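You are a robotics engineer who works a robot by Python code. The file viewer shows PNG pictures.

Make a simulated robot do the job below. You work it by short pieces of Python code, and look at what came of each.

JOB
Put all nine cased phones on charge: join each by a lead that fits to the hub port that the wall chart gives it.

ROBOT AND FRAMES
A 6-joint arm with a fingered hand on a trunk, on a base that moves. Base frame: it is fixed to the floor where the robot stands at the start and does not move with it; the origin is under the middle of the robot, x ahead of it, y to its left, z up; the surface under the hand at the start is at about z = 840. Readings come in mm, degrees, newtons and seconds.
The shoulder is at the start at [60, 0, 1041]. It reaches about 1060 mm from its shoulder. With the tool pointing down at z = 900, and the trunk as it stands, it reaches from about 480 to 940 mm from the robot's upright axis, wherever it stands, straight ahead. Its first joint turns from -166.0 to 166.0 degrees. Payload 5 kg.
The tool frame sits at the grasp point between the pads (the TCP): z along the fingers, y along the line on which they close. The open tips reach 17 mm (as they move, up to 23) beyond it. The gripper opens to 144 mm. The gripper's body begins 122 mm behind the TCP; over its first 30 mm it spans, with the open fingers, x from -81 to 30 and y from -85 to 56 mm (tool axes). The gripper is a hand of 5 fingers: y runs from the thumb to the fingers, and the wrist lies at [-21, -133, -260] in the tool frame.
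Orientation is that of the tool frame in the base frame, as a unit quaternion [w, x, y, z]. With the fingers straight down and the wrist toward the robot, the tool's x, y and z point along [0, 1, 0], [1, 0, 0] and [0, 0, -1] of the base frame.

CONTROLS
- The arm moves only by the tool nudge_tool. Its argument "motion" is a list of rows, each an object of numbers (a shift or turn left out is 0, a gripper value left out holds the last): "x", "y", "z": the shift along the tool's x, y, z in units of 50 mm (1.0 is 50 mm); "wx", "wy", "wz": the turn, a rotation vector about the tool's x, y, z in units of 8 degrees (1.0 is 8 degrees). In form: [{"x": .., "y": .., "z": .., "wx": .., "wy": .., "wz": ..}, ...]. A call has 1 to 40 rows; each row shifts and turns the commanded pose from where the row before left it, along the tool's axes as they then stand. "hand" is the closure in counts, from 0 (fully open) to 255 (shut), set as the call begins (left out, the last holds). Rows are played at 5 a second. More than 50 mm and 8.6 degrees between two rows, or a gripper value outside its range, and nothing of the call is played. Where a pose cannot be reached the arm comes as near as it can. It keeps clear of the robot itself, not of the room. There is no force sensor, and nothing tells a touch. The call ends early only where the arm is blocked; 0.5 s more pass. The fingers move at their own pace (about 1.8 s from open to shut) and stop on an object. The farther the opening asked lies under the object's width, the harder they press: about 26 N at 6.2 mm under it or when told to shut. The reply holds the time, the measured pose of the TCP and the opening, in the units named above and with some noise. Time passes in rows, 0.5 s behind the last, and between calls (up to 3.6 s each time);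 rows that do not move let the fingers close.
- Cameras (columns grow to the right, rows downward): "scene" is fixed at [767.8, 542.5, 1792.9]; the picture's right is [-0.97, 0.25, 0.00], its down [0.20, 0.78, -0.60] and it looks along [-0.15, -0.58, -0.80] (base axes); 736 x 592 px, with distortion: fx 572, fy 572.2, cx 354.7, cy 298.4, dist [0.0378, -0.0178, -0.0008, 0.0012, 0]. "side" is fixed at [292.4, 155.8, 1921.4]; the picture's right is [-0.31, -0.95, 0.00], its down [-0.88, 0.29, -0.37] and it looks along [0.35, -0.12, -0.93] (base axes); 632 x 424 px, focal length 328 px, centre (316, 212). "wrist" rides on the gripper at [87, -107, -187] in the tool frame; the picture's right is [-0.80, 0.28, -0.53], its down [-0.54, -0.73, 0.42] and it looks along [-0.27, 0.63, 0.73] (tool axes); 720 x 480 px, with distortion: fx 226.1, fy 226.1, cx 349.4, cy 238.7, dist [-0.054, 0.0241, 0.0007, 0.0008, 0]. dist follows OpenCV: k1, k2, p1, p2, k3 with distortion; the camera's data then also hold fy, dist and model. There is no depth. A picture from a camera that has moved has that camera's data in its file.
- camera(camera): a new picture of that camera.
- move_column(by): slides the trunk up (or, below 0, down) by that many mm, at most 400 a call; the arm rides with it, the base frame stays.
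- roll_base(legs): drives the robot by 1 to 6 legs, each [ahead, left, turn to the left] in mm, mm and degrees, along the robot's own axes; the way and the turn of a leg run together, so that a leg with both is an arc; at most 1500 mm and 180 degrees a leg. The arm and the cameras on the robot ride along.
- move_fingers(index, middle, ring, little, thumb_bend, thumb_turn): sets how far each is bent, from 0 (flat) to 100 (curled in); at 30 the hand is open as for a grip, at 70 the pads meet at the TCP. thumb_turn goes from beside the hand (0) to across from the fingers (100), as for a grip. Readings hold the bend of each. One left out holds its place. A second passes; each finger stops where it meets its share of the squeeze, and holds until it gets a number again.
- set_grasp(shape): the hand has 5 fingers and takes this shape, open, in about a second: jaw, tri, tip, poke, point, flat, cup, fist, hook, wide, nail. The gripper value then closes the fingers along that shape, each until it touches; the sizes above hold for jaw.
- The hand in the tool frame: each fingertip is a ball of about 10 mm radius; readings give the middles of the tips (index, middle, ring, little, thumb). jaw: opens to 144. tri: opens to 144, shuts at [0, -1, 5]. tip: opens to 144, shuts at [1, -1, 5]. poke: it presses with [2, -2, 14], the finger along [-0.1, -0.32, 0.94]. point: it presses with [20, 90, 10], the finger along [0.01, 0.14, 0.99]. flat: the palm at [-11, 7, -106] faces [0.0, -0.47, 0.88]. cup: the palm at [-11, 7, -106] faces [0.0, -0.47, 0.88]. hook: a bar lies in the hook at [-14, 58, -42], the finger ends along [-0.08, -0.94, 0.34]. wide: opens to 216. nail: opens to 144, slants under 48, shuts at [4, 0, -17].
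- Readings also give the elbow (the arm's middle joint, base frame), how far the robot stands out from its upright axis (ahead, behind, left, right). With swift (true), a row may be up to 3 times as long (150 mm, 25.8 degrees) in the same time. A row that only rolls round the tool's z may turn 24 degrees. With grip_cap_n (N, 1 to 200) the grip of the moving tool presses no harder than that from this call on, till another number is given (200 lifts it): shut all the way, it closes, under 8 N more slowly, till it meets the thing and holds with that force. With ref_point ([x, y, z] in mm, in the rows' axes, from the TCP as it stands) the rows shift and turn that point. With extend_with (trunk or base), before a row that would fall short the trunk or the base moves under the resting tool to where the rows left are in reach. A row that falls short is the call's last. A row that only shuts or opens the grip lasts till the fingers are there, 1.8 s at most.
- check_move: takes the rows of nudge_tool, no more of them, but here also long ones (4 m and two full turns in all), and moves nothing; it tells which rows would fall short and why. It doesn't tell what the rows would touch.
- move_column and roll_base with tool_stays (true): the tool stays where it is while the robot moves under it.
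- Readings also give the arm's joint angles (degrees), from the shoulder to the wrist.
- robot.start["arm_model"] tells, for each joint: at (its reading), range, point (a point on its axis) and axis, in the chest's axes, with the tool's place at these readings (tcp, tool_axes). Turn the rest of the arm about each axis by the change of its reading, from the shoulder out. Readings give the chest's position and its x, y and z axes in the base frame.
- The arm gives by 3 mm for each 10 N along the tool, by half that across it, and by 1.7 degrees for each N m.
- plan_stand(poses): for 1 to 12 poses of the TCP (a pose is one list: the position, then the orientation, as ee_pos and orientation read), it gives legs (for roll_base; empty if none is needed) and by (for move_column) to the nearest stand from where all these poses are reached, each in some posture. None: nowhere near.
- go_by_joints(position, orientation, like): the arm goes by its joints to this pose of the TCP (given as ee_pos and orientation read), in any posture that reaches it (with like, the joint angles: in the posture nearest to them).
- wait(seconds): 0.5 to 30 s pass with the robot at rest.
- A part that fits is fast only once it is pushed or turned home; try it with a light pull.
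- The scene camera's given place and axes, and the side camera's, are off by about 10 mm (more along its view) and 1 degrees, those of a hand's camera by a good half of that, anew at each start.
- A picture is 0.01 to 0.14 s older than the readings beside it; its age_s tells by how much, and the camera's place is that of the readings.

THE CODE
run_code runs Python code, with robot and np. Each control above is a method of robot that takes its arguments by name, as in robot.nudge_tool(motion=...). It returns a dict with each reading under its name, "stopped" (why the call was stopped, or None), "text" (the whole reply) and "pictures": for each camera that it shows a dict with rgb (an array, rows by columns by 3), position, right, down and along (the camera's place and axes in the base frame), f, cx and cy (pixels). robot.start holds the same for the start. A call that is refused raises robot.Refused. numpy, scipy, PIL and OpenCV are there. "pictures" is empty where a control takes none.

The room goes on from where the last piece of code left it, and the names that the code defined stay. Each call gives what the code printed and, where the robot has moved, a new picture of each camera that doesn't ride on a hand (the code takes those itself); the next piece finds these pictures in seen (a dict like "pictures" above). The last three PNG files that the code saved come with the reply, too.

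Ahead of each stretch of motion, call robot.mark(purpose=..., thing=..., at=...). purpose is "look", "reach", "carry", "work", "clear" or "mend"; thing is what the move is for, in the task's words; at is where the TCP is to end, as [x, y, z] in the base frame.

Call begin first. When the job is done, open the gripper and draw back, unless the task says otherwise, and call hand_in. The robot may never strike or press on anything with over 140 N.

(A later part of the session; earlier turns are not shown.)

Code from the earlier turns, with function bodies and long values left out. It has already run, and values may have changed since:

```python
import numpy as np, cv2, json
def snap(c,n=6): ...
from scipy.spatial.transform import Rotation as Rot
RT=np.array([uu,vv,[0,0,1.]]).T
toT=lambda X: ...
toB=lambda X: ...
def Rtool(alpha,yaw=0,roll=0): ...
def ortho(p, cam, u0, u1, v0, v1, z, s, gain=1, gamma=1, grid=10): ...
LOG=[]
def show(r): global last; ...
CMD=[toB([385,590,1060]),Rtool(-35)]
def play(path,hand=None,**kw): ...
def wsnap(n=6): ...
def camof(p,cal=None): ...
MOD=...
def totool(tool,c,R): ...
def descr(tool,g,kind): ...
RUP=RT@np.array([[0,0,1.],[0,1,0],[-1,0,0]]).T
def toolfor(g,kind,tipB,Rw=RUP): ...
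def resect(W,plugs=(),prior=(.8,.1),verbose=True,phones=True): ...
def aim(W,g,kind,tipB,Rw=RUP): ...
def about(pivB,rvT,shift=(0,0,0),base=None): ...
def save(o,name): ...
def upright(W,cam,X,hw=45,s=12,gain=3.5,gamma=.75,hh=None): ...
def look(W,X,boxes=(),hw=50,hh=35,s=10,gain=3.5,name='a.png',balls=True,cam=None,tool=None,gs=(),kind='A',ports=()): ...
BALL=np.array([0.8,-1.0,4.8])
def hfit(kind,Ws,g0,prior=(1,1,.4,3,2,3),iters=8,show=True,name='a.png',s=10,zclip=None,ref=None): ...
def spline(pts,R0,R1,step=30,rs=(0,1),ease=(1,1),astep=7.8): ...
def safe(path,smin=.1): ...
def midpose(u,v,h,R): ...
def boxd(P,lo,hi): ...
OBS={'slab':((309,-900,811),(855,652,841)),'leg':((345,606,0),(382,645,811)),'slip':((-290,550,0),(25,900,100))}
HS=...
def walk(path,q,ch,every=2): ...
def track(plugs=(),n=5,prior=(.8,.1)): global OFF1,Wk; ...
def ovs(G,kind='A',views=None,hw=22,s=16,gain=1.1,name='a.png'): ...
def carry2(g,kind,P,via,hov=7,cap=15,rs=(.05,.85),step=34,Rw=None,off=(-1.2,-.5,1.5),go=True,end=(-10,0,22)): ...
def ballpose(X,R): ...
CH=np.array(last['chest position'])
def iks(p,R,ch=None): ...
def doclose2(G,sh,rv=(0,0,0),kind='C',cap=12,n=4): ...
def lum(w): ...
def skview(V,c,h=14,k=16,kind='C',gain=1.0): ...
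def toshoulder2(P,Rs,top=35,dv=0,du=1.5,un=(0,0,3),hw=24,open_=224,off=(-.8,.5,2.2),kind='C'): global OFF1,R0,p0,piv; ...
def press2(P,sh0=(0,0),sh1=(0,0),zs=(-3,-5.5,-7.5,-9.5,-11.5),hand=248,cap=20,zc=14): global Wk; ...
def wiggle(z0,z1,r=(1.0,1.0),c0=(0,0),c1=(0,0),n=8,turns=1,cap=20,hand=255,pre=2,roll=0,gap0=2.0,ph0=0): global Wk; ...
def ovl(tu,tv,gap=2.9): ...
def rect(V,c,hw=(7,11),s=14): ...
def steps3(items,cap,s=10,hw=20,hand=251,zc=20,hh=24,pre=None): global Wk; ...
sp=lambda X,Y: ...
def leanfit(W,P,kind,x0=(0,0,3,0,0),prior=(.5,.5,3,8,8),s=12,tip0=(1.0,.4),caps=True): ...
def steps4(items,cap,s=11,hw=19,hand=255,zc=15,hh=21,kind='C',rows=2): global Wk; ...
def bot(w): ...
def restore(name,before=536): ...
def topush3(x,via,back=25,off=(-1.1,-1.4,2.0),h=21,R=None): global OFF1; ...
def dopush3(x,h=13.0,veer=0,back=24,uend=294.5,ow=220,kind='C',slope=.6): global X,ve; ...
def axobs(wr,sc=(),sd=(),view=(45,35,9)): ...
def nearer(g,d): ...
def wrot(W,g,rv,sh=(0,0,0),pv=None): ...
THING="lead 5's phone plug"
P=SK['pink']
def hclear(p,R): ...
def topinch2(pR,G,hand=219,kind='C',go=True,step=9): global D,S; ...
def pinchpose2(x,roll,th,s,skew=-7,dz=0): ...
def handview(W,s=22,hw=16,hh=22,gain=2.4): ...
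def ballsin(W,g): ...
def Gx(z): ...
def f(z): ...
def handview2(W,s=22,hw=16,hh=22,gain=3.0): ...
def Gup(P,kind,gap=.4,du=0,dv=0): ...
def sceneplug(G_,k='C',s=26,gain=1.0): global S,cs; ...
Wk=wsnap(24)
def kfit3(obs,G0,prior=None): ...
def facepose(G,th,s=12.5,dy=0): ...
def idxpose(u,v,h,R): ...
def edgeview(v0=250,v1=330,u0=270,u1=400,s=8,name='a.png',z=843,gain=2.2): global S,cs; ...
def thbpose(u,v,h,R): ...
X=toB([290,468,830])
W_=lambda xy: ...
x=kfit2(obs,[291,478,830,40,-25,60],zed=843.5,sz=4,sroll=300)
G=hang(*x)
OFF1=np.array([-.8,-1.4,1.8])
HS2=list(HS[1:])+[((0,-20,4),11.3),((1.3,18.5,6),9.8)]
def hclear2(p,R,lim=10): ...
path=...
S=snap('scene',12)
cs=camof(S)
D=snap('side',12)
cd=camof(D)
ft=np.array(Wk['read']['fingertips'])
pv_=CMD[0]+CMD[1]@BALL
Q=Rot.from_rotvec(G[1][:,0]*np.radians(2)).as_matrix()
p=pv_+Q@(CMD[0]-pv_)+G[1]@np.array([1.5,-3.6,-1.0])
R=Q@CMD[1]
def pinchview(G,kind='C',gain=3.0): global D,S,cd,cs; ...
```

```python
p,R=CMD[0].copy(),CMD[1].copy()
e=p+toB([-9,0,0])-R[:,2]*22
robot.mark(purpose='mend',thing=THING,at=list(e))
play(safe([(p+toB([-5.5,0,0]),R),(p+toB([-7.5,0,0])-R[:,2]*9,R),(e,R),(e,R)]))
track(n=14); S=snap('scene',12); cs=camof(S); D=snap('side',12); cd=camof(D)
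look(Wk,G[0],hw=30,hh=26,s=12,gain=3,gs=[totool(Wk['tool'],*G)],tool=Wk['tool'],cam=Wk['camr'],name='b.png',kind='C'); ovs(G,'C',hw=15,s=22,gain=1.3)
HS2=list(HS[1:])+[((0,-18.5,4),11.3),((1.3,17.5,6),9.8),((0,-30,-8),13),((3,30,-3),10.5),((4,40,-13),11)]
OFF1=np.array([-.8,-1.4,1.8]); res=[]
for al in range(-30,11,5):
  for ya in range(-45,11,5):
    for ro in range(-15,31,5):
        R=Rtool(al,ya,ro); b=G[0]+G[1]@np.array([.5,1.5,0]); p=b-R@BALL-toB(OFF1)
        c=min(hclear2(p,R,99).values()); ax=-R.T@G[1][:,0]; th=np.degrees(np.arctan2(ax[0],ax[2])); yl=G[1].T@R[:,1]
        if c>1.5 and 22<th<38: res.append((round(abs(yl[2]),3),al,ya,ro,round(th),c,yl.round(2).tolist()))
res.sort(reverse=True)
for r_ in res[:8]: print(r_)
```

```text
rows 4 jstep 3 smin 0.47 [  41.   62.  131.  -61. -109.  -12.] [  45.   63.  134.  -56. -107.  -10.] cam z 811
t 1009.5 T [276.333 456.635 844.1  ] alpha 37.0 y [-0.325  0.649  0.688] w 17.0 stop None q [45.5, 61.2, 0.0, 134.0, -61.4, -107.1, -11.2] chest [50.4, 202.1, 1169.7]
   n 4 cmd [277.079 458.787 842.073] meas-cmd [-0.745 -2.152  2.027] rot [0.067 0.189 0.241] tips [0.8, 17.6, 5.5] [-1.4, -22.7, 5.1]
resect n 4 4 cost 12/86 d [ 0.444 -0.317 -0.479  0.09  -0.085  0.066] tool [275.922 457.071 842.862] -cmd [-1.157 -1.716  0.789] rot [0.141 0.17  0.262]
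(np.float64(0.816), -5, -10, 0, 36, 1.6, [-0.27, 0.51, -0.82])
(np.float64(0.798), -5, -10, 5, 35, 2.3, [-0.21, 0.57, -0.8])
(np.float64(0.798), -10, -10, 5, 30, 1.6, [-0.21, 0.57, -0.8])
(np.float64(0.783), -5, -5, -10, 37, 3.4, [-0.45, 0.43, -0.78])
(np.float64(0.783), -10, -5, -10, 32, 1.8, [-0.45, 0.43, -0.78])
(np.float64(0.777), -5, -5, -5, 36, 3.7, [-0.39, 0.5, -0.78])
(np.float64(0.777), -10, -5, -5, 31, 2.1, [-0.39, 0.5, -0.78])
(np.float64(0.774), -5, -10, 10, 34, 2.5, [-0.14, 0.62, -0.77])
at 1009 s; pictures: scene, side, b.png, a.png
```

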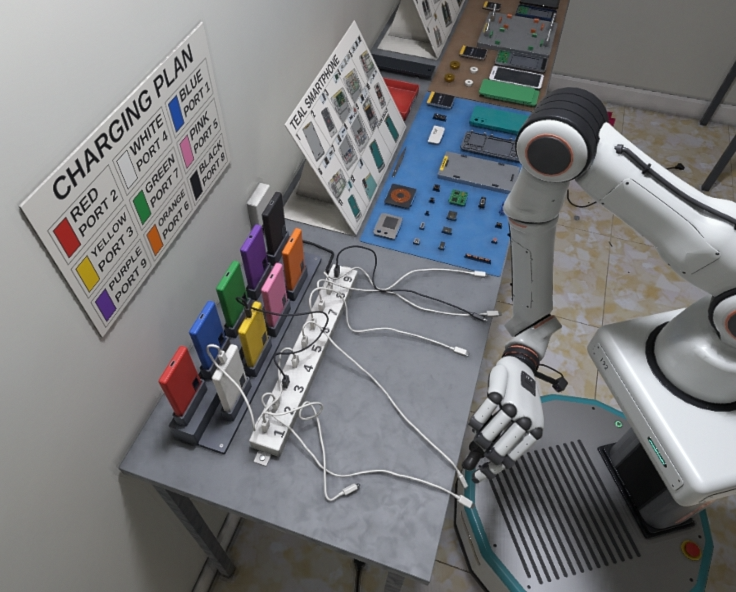

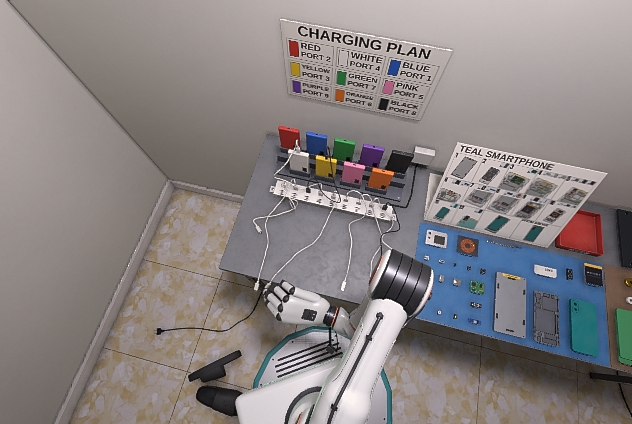

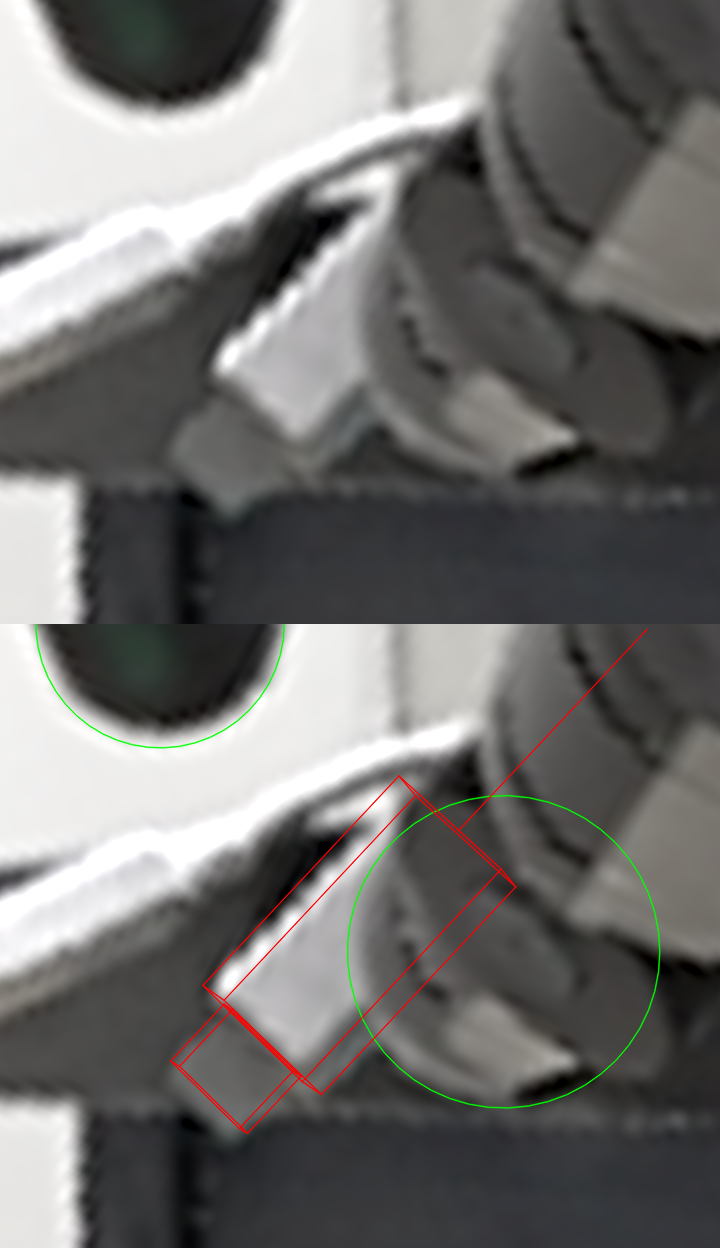

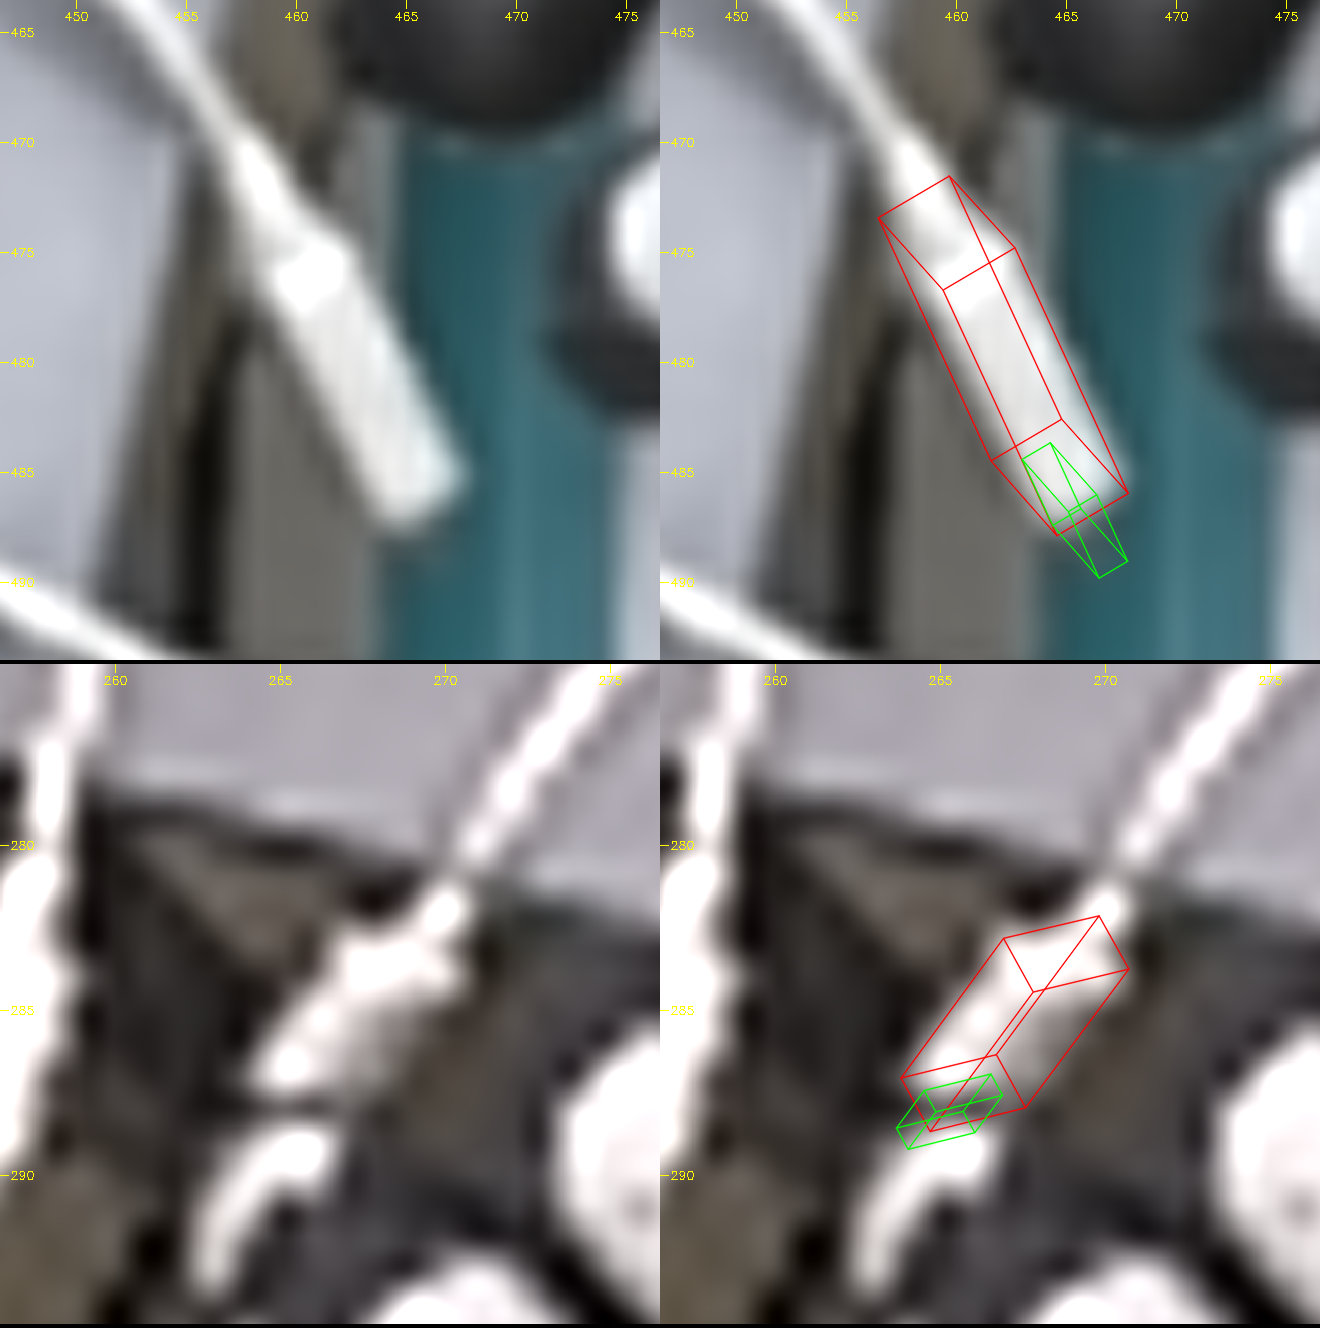

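```python
import inspect, datetime, linecache
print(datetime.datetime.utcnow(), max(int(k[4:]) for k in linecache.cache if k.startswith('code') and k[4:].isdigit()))
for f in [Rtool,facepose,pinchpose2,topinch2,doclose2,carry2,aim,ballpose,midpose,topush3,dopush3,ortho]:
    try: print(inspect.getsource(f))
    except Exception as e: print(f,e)
print(MOD['C'] if len(str(MOD['C']))<600 else str(MOD['C'])[:600], BALL, x)
S=snap('scene',12); cs=camof(S); D=snap('side',8); cd=camof(D)
save(S['rgb'],'c.png') if isinstance(S,dict) else None
pinchview(G)
```

```text
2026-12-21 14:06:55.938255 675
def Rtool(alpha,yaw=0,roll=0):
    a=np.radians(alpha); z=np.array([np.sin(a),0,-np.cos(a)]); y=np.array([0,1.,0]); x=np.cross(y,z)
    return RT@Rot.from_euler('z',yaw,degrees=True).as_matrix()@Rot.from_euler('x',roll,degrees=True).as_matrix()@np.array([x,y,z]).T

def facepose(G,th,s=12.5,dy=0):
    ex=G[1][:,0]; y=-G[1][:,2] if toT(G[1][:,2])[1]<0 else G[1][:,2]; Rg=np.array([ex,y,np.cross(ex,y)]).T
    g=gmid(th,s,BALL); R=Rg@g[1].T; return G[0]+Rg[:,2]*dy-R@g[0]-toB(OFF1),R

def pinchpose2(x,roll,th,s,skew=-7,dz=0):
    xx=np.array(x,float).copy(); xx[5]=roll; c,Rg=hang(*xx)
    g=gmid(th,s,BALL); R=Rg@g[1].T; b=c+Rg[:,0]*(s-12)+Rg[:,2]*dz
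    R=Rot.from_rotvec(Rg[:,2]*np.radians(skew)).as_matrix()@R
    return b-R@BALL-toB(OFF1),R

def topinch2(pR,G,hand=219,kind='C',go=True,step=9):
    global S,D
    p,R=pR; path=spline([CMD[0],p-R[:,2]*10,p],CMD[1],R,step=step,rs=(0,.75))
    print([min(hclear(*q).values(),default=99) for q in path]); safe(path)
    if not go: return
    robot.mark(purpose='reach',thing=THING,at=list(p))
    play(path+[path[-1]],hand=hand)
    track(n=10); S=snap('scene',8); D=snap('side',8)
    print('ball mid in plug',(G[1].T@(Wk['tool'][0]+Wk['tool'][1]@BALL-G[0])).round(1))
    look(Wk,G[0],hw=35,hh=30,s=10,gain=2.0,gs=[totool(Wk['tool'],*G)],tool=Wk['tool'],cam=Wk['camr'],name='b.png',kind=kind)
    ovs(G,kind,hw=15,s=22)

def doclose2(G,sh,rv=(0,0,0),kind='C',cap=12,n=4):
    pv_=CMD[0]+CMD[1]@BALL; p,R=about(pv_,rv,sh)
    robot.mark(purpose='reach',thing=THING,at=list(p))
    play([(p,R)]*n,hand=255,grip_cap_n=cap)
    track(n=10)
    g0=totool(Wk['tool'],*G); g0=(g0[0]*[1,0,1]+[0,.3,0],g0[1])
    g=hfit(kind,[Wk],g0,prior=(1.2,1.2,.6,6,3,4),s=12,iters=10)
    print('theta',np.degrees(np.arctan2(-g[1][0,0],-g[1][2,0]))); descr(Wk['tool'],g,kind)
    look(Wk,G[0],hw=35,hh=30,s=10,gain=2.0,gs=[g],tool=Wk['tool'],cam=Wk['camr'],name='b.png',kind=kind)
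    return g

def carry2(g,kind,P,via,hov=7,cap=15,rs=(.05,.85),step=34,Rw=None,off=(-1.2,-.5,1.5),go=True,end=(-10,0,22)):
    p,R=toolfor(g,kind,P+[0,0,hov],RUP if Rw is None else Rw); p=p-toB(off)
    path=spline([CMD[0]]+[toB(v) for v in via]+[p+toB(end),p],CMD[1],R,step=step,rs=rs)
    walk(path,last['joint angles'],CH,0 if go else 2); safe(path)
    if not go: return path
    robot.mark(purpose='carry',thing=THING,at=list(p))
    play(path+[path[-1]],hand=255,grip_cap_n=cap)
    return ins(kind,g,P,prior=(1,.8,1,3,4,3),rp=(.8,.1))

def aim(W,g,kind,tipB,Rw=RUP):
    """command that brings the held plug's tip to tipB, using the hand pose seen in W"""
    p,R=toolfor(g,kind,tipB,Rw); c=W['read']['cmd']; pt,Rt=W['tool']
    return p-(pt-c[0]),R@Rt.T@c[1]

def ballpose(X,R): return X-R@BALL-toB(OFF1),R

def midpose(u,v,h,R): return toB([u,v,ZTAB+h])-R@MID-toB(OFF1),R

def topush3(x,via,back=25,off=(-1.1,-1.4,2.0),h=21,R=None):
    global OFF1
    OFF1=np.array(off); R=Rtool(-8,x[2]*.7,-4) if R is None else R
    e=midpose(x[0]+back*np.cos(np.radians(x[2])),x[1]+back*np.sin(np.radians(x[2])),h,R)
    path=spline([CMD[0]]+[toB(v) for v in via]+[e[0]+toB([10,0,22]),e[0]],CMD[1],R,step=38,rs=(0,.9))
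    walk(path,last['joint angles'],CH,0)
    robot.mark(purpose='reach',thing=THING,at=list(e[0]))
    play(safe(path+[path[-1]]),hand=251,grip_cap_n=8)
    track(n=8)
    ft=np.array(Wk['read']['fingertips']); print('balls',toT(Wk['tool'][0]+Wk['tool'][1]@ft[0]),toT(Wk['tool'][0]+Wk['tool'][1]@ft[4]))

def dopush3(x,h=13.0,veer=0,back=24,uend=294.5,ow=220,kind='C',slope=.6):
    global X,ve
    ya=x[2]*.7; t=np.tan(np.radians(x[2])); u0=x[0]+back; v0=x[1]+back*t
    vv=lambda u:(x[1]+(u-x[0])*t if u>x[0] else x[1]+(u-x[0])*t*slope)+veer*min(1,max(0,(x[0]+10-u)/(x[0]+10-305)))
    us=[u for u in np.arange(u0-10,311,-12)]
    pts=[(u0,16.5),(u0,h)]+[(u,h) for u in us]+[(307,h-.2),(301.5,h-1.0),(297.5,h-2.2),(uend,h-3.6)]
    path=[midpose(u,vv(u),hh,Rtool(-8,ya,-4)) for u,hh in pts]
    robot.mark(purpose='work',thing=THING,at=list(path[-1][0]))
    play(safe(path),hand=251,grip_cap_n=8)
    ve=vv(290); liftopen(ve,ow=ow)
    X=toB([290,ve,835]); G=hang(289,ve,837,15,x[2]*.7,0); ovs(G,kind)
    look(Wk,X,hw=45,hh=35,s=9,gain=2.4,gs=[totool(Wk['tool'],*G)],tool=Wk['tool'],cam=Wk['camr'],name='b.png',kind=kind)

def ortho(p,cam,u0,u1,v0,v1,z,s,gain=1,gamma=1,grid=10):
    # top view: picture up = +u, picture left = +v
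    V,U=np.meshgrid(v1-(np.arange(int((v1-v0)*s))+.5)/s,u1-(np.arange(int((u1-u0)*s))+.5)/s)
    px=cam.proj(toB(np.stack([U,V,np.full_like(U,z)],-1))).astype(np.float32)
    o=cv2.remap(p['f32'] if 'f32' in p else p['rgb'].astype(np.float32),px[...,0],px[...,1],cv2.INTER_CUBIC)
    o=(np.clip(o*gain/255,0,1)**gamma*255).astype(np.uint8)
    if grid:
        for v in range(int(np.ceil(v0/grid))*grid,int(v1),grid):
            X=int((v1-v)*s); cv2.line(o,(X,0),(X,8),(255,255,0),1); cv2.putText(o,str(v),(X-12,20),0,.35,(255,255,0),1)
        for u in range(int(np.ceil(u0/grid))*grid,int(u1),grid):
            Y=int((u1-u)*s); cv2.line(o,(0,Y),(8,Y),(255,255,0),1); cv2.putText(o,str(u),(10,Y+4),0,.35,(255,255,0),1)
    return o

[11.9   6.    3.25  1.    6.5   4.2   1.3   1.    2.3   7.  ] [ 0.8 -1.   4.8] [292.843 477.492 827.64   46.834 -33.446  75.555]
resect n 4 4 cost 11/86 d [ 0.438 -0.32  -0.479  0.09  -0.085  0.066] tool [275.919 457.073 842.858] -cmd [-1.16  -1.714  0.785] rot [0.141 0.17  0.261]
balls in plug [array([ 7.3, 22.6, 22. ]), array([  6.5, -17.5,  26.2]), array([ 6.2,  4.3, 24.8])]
at 1009 s; pictures: c.png, b.png, a.png
```

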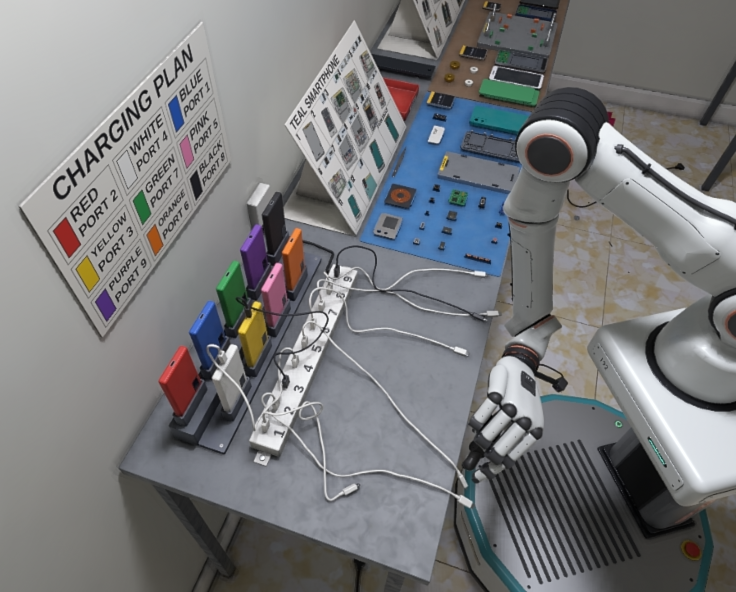

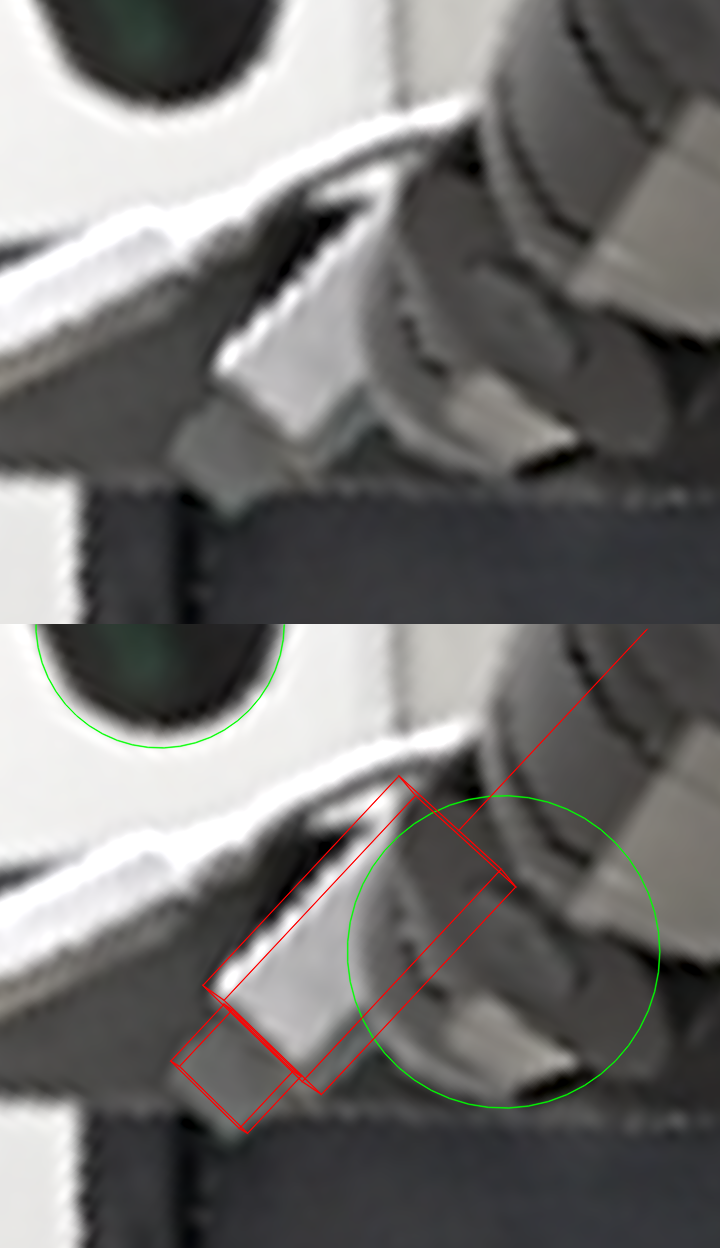

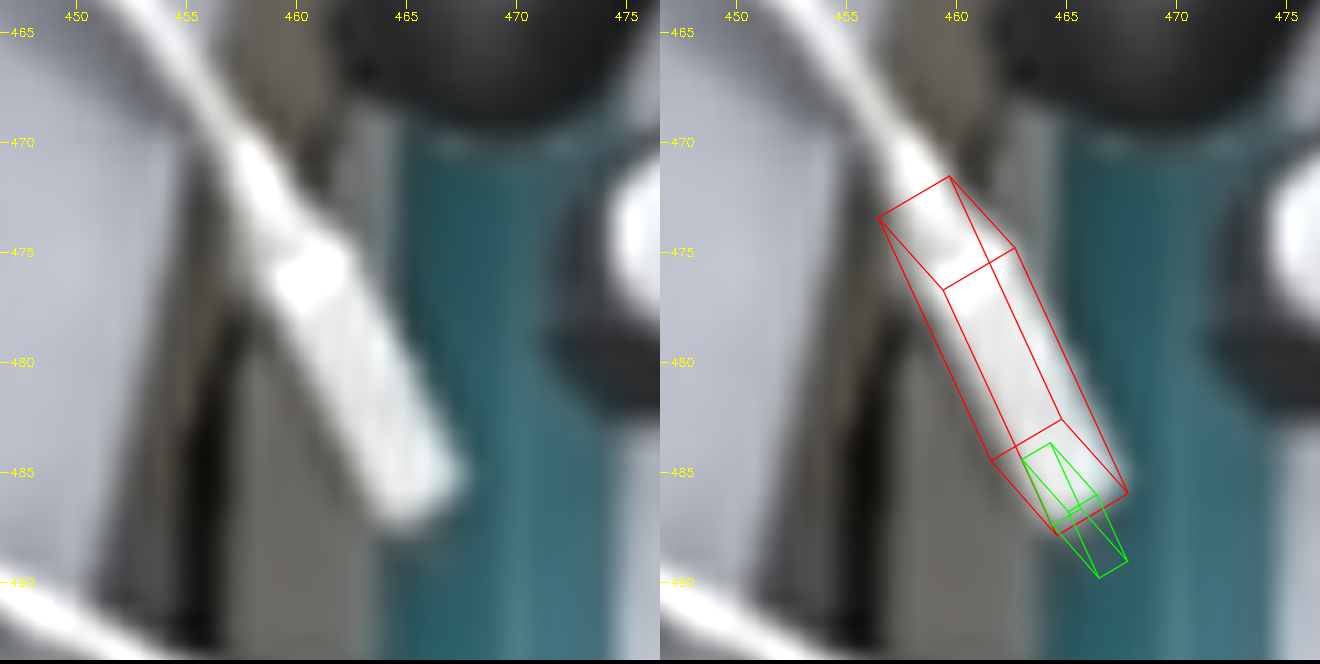

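```python
print(HS2); print(toT(RUP.T).round(2) if False else (RT.T@RUP).round(2))
Gt=RT.T@G[1]
res=[]
for al in (-20,-15,-10,-5,0):
  for ya in (-10,-15,-20,-25):
    for ro in (-5,0,5,10):
      R=Rtool(al,ya,ro); y=R[:,1]
      for s_ in (10.5,):
        for dn in (0,2):
          b=G[0]+G[1]@[s_-11.9,1.0,0]-y*dn
          p,R_=ballpose(b,R); hc=hclear2(p,R_); yl=G[1].T@y
          th=np.degrees(np.arctan2(-(R.T@G[1][:,0])[0],-(R.T@G[1][:,0])[2]))
          res.append((min(hc.values(),default=10),al,ya,ro,dn,round(np.degrees(np.arcsin(yl[0]))),round(np.degrees(np.arctan2(yl[1],-yl[2]))),round(th)))
res=[r for r in res if r[0]>1]
for r in sorted(res,key=lambda r:abs(r[6])+.5*abs(r[5]))[:22]: print(r)
```

```text
[((5, 35, -25), 14), ((5, 55, -55), 14), ((-16, 45, -42), 14), ((-40, 45, -48), 14), ((-66, 45, -68), 14), ((5, 42, -105), 18), ((-62, 38, -110), 20), ((0, -35, -25), 14), ((0, -50, -60), 24), ((-5, -45, -105), 36), ((-50, -15, -140), 34), ((-21, -55, -165), 42), ((-21, -85, -205), 42), ((87, -107, -187), 28), ((45, -100, -200), 14), ((0, -18.5, 4), 11.3), ((1.3, 17.5, 6), 9.8), ((0, -30, -8), 13), ((3, 30, -3), 10.5), ((4, 40, -13), 11)]
[[ 0. -0. -1.]
 [ 0.  1.  0.]
 [ 1.  0.  0.]]
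(1.1, -5, -15, 5, 2, -9, 31, 36)
(1.2, 0, -15, 5, 0, -9, 31, 41)
(1.7, 0, -15, 5, 2, -9, 31, 41)
(1.3, -5, -15, 10, 2, -5, 35, 36)
(1.5, 0, -15, 10, 0, -5, 35, 41)
(2.0, 0, -15, 10, 2, -5, 35, 41)
(2.2, 0, -10, -5, 0, -20, 29, 42)
(2.6, 0, -10, -5, 2, -20, 29, 42)
(1.7, -5, -10, 0, 0, -16, 32, 36)
(2.0, -5, -10, 0, 2, -16, 32, 36)
(3.0, 0, -10, 0, 0, -16, 32, 41)
(3.4, 0, -10, 0, 2, -16, 32, 41)
(1.1, -15, -10, 5, 2, -12, 35, 25)
(2.2, -10, -10, 5, 0, -12, 35, 30)
(2.4, -10, -10, 5, 2, -12, 35, 30)
(3.2, -5, -10, 5, 0, -12, 35, 35)
(3.5, -5, -10, 5, 2, -12, 35, 35)
(3.8, 0, -10, 5, 0, -12, 35, 40)
(4.2, 0, -10, 5, 2, -12, 35, 40)
(1.3, -20, -10, 10, 0, -8, 39, 19)
(1.5, -20, -10, 10, 2, -8, 39, 19)
(2.0, -15, -10, 10, 0, -8, 39, 24)
at 1009 s; pictures: none, as the robot has not moved
```

```python
R=Rtool(-9,-12,4); b=G[0]+G[1]@[-1.4,1.0,0]-R[:,1]*1
e=ballpose(b,R); print(toT(b),hclear2(*e))
b0=CMD[0]+CMD[1]@BALL+toB(OFF1)
pth=spline([b0,toB([284,466,853]),b-R[:,2]*22,b-R[:,2]*8,b],CMD[1],R,step=9,rs=(0,.62))
path=[ballpose(p_,R_) for p_,R_ in pth]
for q in path:
    fi=[G[1].T@(q[0]+toB(OFF1)+q[1]@np.array(f_)-G[0]) for f_ in ((1.3,17.5,6),(0,-18.5,4))]
    print(min(hclear2(*q).values(),default=99),[round(float(np.linalg.norm(np.maximum(np.abs(f_)-[11.9,6,3.25],0))-10),1) for f_ in fi],end=' | ')
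walk(path,last['joint angles'],CH,0); safe(path)
robot.mark(purpose='reach',thing=THING,at=list(e[0]))
play(path+[path[-1]],hand=223)
pinchview(G,gain=2.4)
```

```text
[291.384 477.642 827.212] {1: 7.3, 8: 9.7, 16: 9.1, 17: 4.6, 18: 8.1, 19: 1.7, 20: 1.1}
99 [14.8, 15.1] | 99 [14.9, 15.2] | 99 [15.0, 15.5] | 99 [15.0, 15.8] | 99 [14.9, 16.2] | 99 [14.5, 16.1] | 99 [13.7, 15.2] | 99 [12.6, 13.7] | 99 [10.8, 11.7] | 7.9 [9.0, 9.4] | 3.8 [7.6, 6.9] | 1.9 [6.6, 4.6] | 1.8 [5.4, 3.2] | 2.2 [4.1, 2.7] | 1.5 [3.0, 2.8] | 1.3 [2.2, 2.6] | 1.4 [1.9, 2.4] | 1.6 [1.7, 2.1] | 1.1 [1.7, 2.0] |   min {'slab': -1, 'leg': 94, 'slip': 768, 'hub': 208, 'ph': 299, 'wall': 454, 'ph2': 354, 'cords': 119, 'base': 504, 'floor': 804}
   rows 19 jstep 10 smin 0.27 [  18.   25.  135.  -83. -105.  -11.] [ 45.  60. 145. -58. -46.  53.] cam z 832
t 1013.6 T [293.99  477.579 833.9  ] alpha -8.0 y [0.203 0.977 0.068] w 19.9 stop None q [18.2, 28.4, 0.0, 135.7, -80.8, -46.6, 49.9] chest [48.9, 202.8, 1167.8]
   n 20 cmd [294.192 479.697 831.102] meas-cmd [-0.202 -2.117  2.798] rot [-0.104 -0.059  0.249] tips [0.8, 17.6, 5.5] [-0.3, -19.8, 3.7]
resect n 19 0 cost 7/44 d [-0.244 -0.004 -0.047 -0.026 -0.062  0.041] tool [293.243 477.56  835.03 ] -cmd [-0.949 -2.137  3.928] rot [-0.098  0.05   0.265]
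balls in plug [array([ -3. ,  11.8, -13.8]), array([ 6.7, -8. , 16.5]), array([1.4, 2.2, 1.5])]
at 1014 s; pictures: scene, side, b.png, a.png
```

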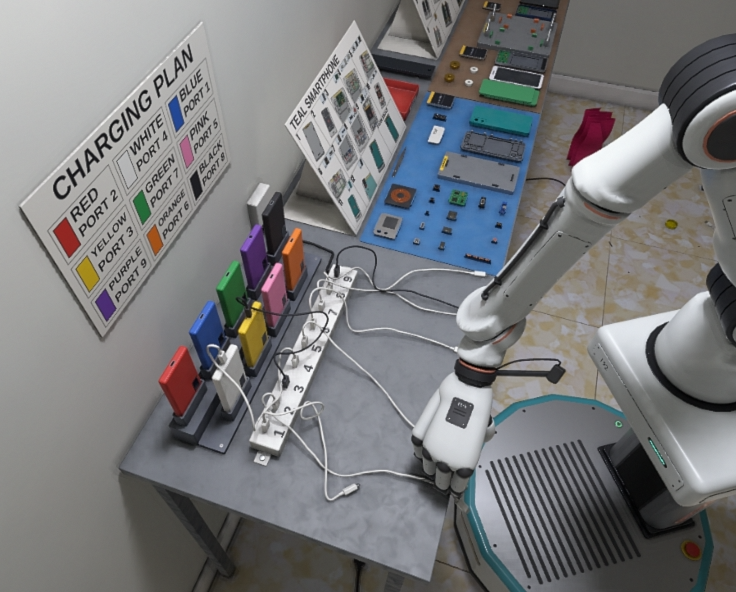

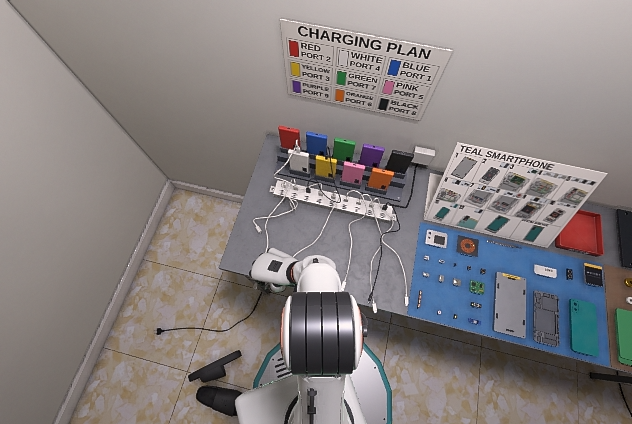

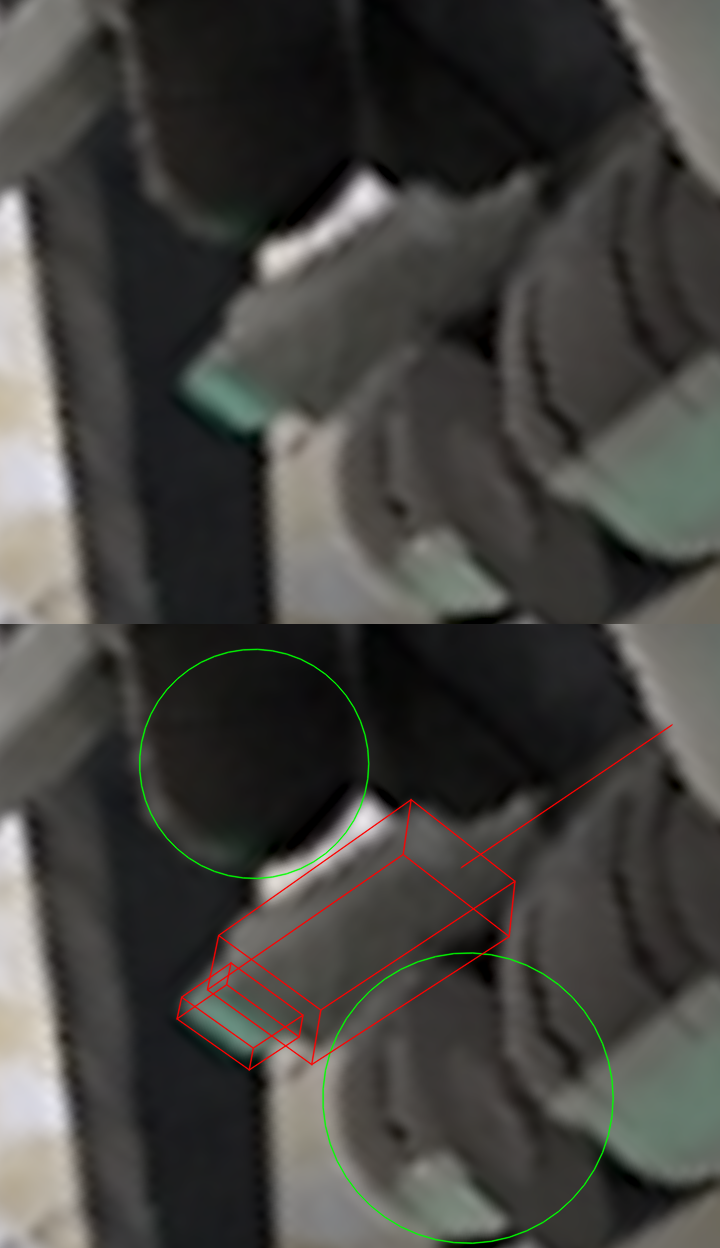

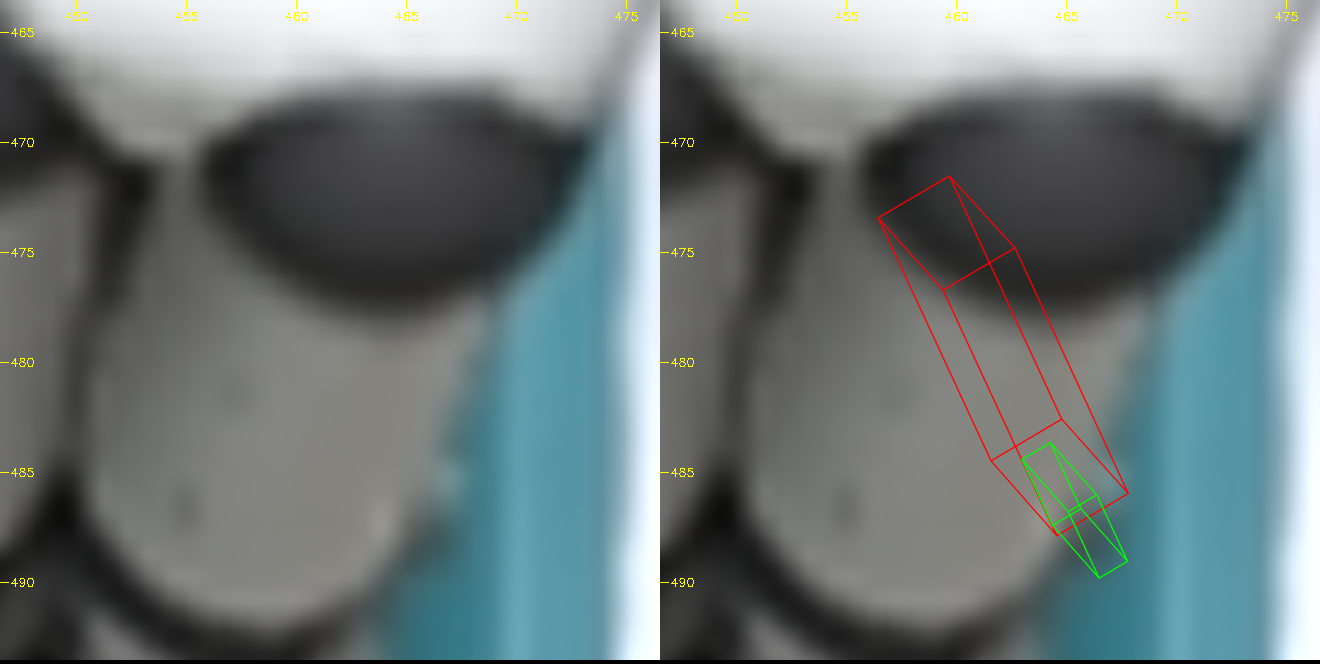

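```python
pv_=CMD[0]+CMD[1]@BALL; p,R=about(pv_,(0,0,0),(-1.2,0,-1.6))
robot.mark(purpose='reach',thing=THING,at=list(p))
play([(p,R)]*4,hand=255,grip_cap_n=12)
track(n=14)
g0=totool(Wk['tool'],*G); print(g0[0],g0[1].round(2))
def facey(g0,bm=None):
    ex=g0[1][:,0].copy(); ex[1]=0; ex/=np.linalg.norm(ex); ez=np.array([0,np.sign(g0[1][1,2]),0.]); 
    return (np.array([g0[0][0],BALL[1]+.3,g0[0][2]]),np.array([ex,np.cross(ez,ex),ez]).T)
gf=facey(g0)
look(Wk,G[0],hw=28,hh=24,s=13,gain=3.0,gs=[gf],tool=Wk['tool'],cam=Wk['camr'],name='b.png',kind='C')
```

```text
t 1014.9 T [291.981 478.662 832.4  ] alpha -8.2 y [0.203 0.977 0.067] w 8.2 stop None q [18.1, 28.7, 0.0, 135.9, -80.2, -46.4, 49.3] chest [49.0, 202.8, 1167.8]
   n 4 cmd [292.992 479.697 829.502] meas-cmd [-1.012 -1.035  2.898] rot [-0.146  0.165  0.263] tips [0.9, 9.7, 5.6] [0.1, -13.7, 3.3]
resect n 19 0 cost 7/44 d [ 0.018  0.006 -0.346 -0.015 -0.02   0.081] tool [291.209 477.685 831.411] -cmd [-1.783 -2.012  1.91 ] rot [-0.119  0.053  0.174]
[-2.21  -0.108  3.468] [[-0.51  0.66  0.55]
 [-0.2   0.54 -0.82]
 [-0.84 -0.53 -0.14]]
at 1015 s; pictures: scene, side, b.png
```

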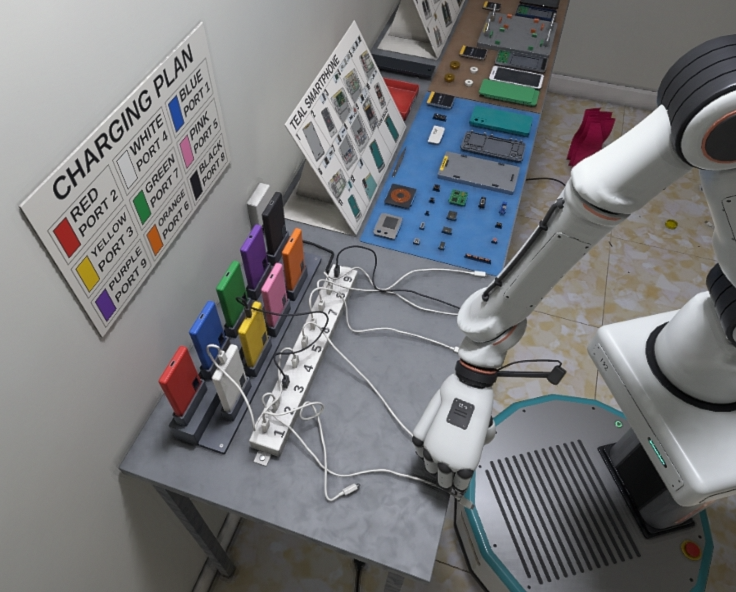

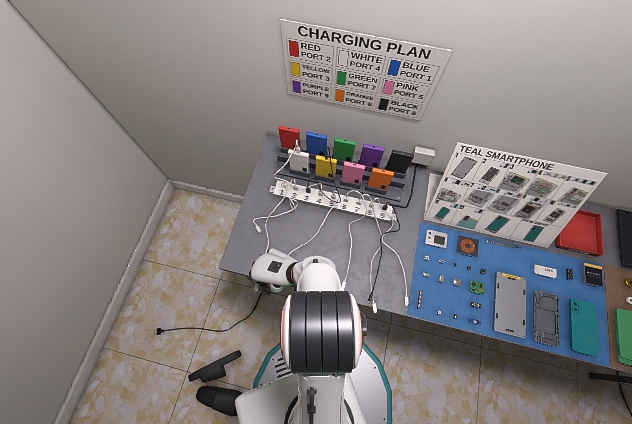

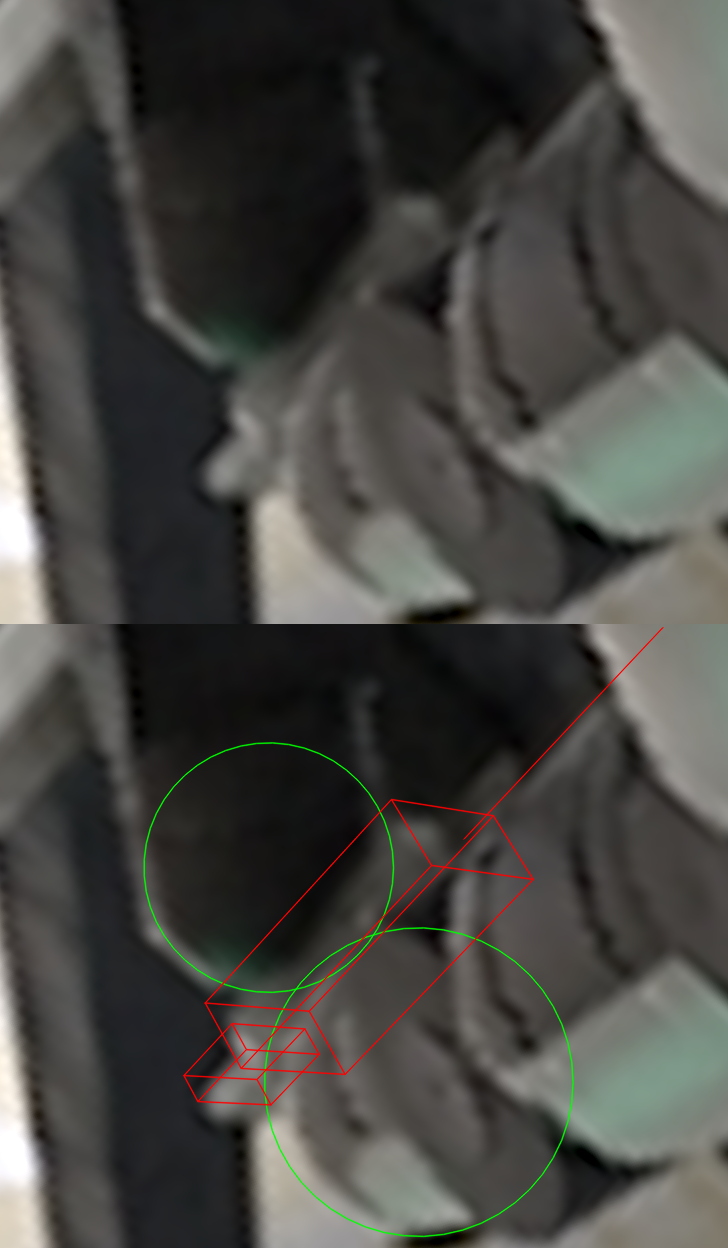

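```python
Wk=wsnap(30); resect(Wk); print(Wk['read']['gripper_width'],Wk['read']['fingertips'],last['gripper_width'])
im,pr,sc=upright(Wk,Wk['camr'],G[0]+[0,0,-2],hw=22,hh=22,s=22,gain=4.0); save(im,'a.png')
```

```text
resect n 19 0 cost 7/44 d [ 0.018  0.007 -0.349 -0.014 -0.021  0.08 ] tool [291.208 477.684 831.413] -cmd [-1.784 -2.013  1.911] rot [-0.119  0.053  0.175]
8.2 [[0.9, 9.7, 5.6], [-11.7, -6.0, -71.3], [-34.5, -10.0, -82.7], [-51.1, -11.1, -92.5], [0.1, -13.7, 3.3]] 8.2
at 1015 s; pictures: a.png
```

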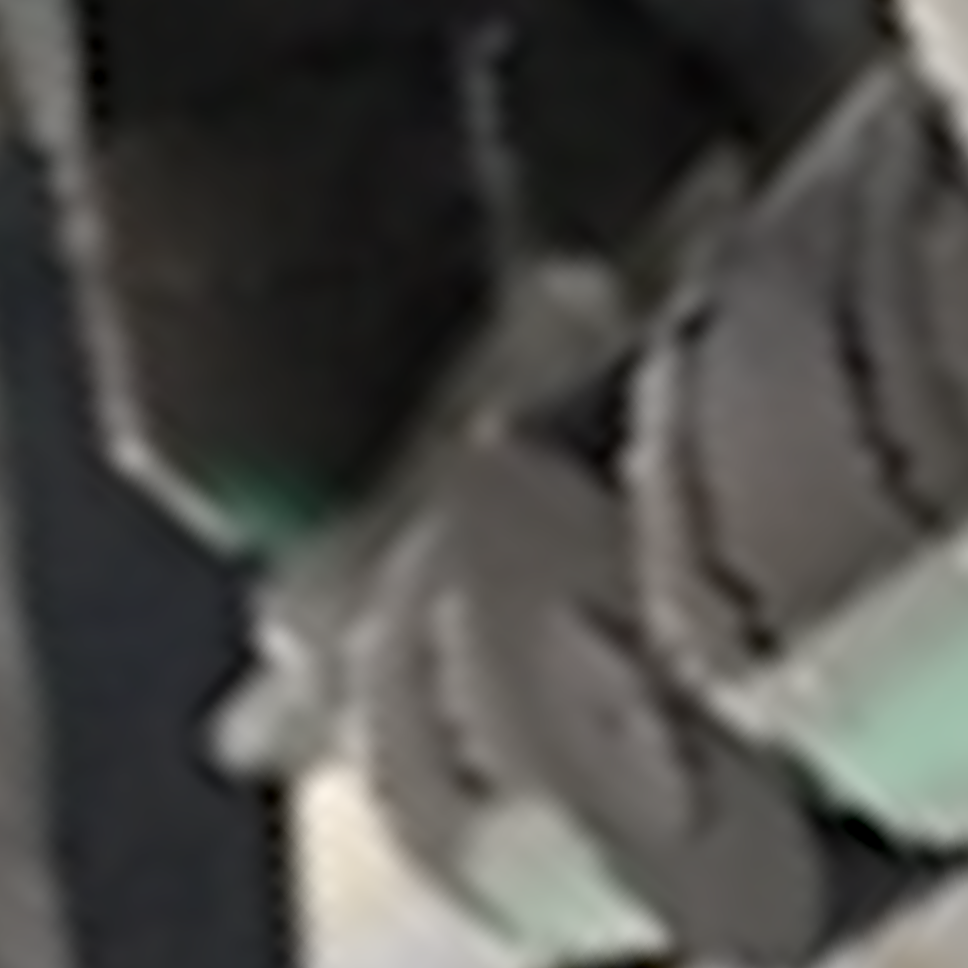

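```python
seen_=[]
for L in LOG[-260:]:
    try:
        ft=np.array(L['fingertips']); d=np.linalg.norm(ft[0]-ft[4])
        if d<30: seen_.append((round(L['t']),L['gripper_width'],round(d,1)))
    except Exception as e: pass
print(seen_[::3])
gA=hfit('C',[Wk],gf,prior=(1.2,1.5,.6,8,4,5),s=12,iters=10); descr(Wk['tool'],gA,'C'); print(gA[0],gA[1].round(2))
look(Wk,G[0],hw=24,hh=22,s=14,gain=4.0,gs=[gA],tool=Wk['tool'],cam=Wk['camr'],name='b.png',kind='C',balls=False)
RWF=[RUP@Rot.from_euler('x',k,degrees=True).as_matrix() for k in (0,180)]
for Rw in RWF:
    p,R=toolfor(gf,'C',P+[0,0,7],Rw); print(toT(p),(RT.T@R).round(2))
```

```text
[(552, 0.0, np.float64(25.4)), (561, 0.3, np.float64(23.8)), (563, 0.5, np.float64(23.2)), (572, 5.3, np.float64(27.6)), (579, 6.5, np.float64(27.1)), (598, 10.7, np.float64(27.5)), (614, 10.3, np.float64(28.8)), (617, 11.0, np.float64(27.3)), (619, 10.4, np.float64(28.4)), (625, 0.6, np.float64(22.9)), (632, 4.2, np.float64(27.3)), (663, 8.6, np.float64(29.8)), (681, 3.5, np.float64(25.2)), (684, 3.8, np.float64(23.5)), (686, 1.0, np.float64(23.8)), (688, 0.9, np.float64(24.0)), (720, 1.7, np.float64(22.8)), (744, 0.5, np.float64(22.5)), (768, 2.0, np.float64(26.1)), (779, 8.1, np.float64(28.6)), (786, 5.7, np.float64(28.2)), (789, 5.7, np.float64(28.2)), (791, 6.8, np.float64(27.6)), (794, 6.8, np.float64(28.0)), (797, 5.1, np.float64(26.7)), (808, 1.6, np.float64(28.6)), (814, 0.0, np.float64(11.5)), (821, 2.0, np.float64(26.6)), (823, 3.1, np.float64(26.0)), (828, 5.0, np.float64(22.4)), (831, 3.3, np.float64(28.1)), (835, 0.1, np.float64(20.0)), (837, 0.1, np.float64(20.6)), (844, 4.5, np.float64(24.8)), (872, 0.1, np.float64(16.1)), (882, 3.9, np.float64(25.1)), (885, 4.1, np.float64(24.0)), (887, 4.1, np.float64(24.7)), (891, 0.0, np.float64(21.4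)), (892, 0.0, np.float64(20.9)), (894, 0.0, np.float64(21.6)), (896, 0.0, np.float64(21.6)), (911, 9.1, np.float64(26.8)), (919, 3.4, np.float64(25.9)), (922, 3.6, np.float64(25.0)), (924, 2.8, np.float64(25.3)), (932, 0.0, np.float64(17.7)), (957, 0.0, np.float64(12.9)), (979, 0.0, np.float64(16.3)), (1015, 8.2, np.float64(23.5))]
hfit d [-1.017 -0.625  0.248 -1.95  -0.638 -0.281] cost 0.88 tip [ 7.467 -0.742 20.31 ] balls [ -2.6   2.5 -10.5] [ 0.1  2.2 12.8]
   centre [292.505 476.787 826.408] tip [280.981 480.372 812.519] axis [ 62.6 -19.5  75.5] wide [-74.3  14.5  65.4]
[-2.212 -0.948  4.662] [[-0.53  0.85  0.03]
 [-0.01  0.03 -1.  ]
 [-0.85 -0.53 -0.01]]
[ 711.6    293.726 1020.804] [[-0.    1.    0.  ]
 [ 0.85 -0.   -0.52]
 [-0.52  0.   -0.85]]
[ 710.2    286.335 1020.804] [[-0.   -1.    0.  ]
 [-0.85  0.    0.52]
 [-0.52  0.   -0.85]]
at 1015 s; pictures: a.png, b.png
```

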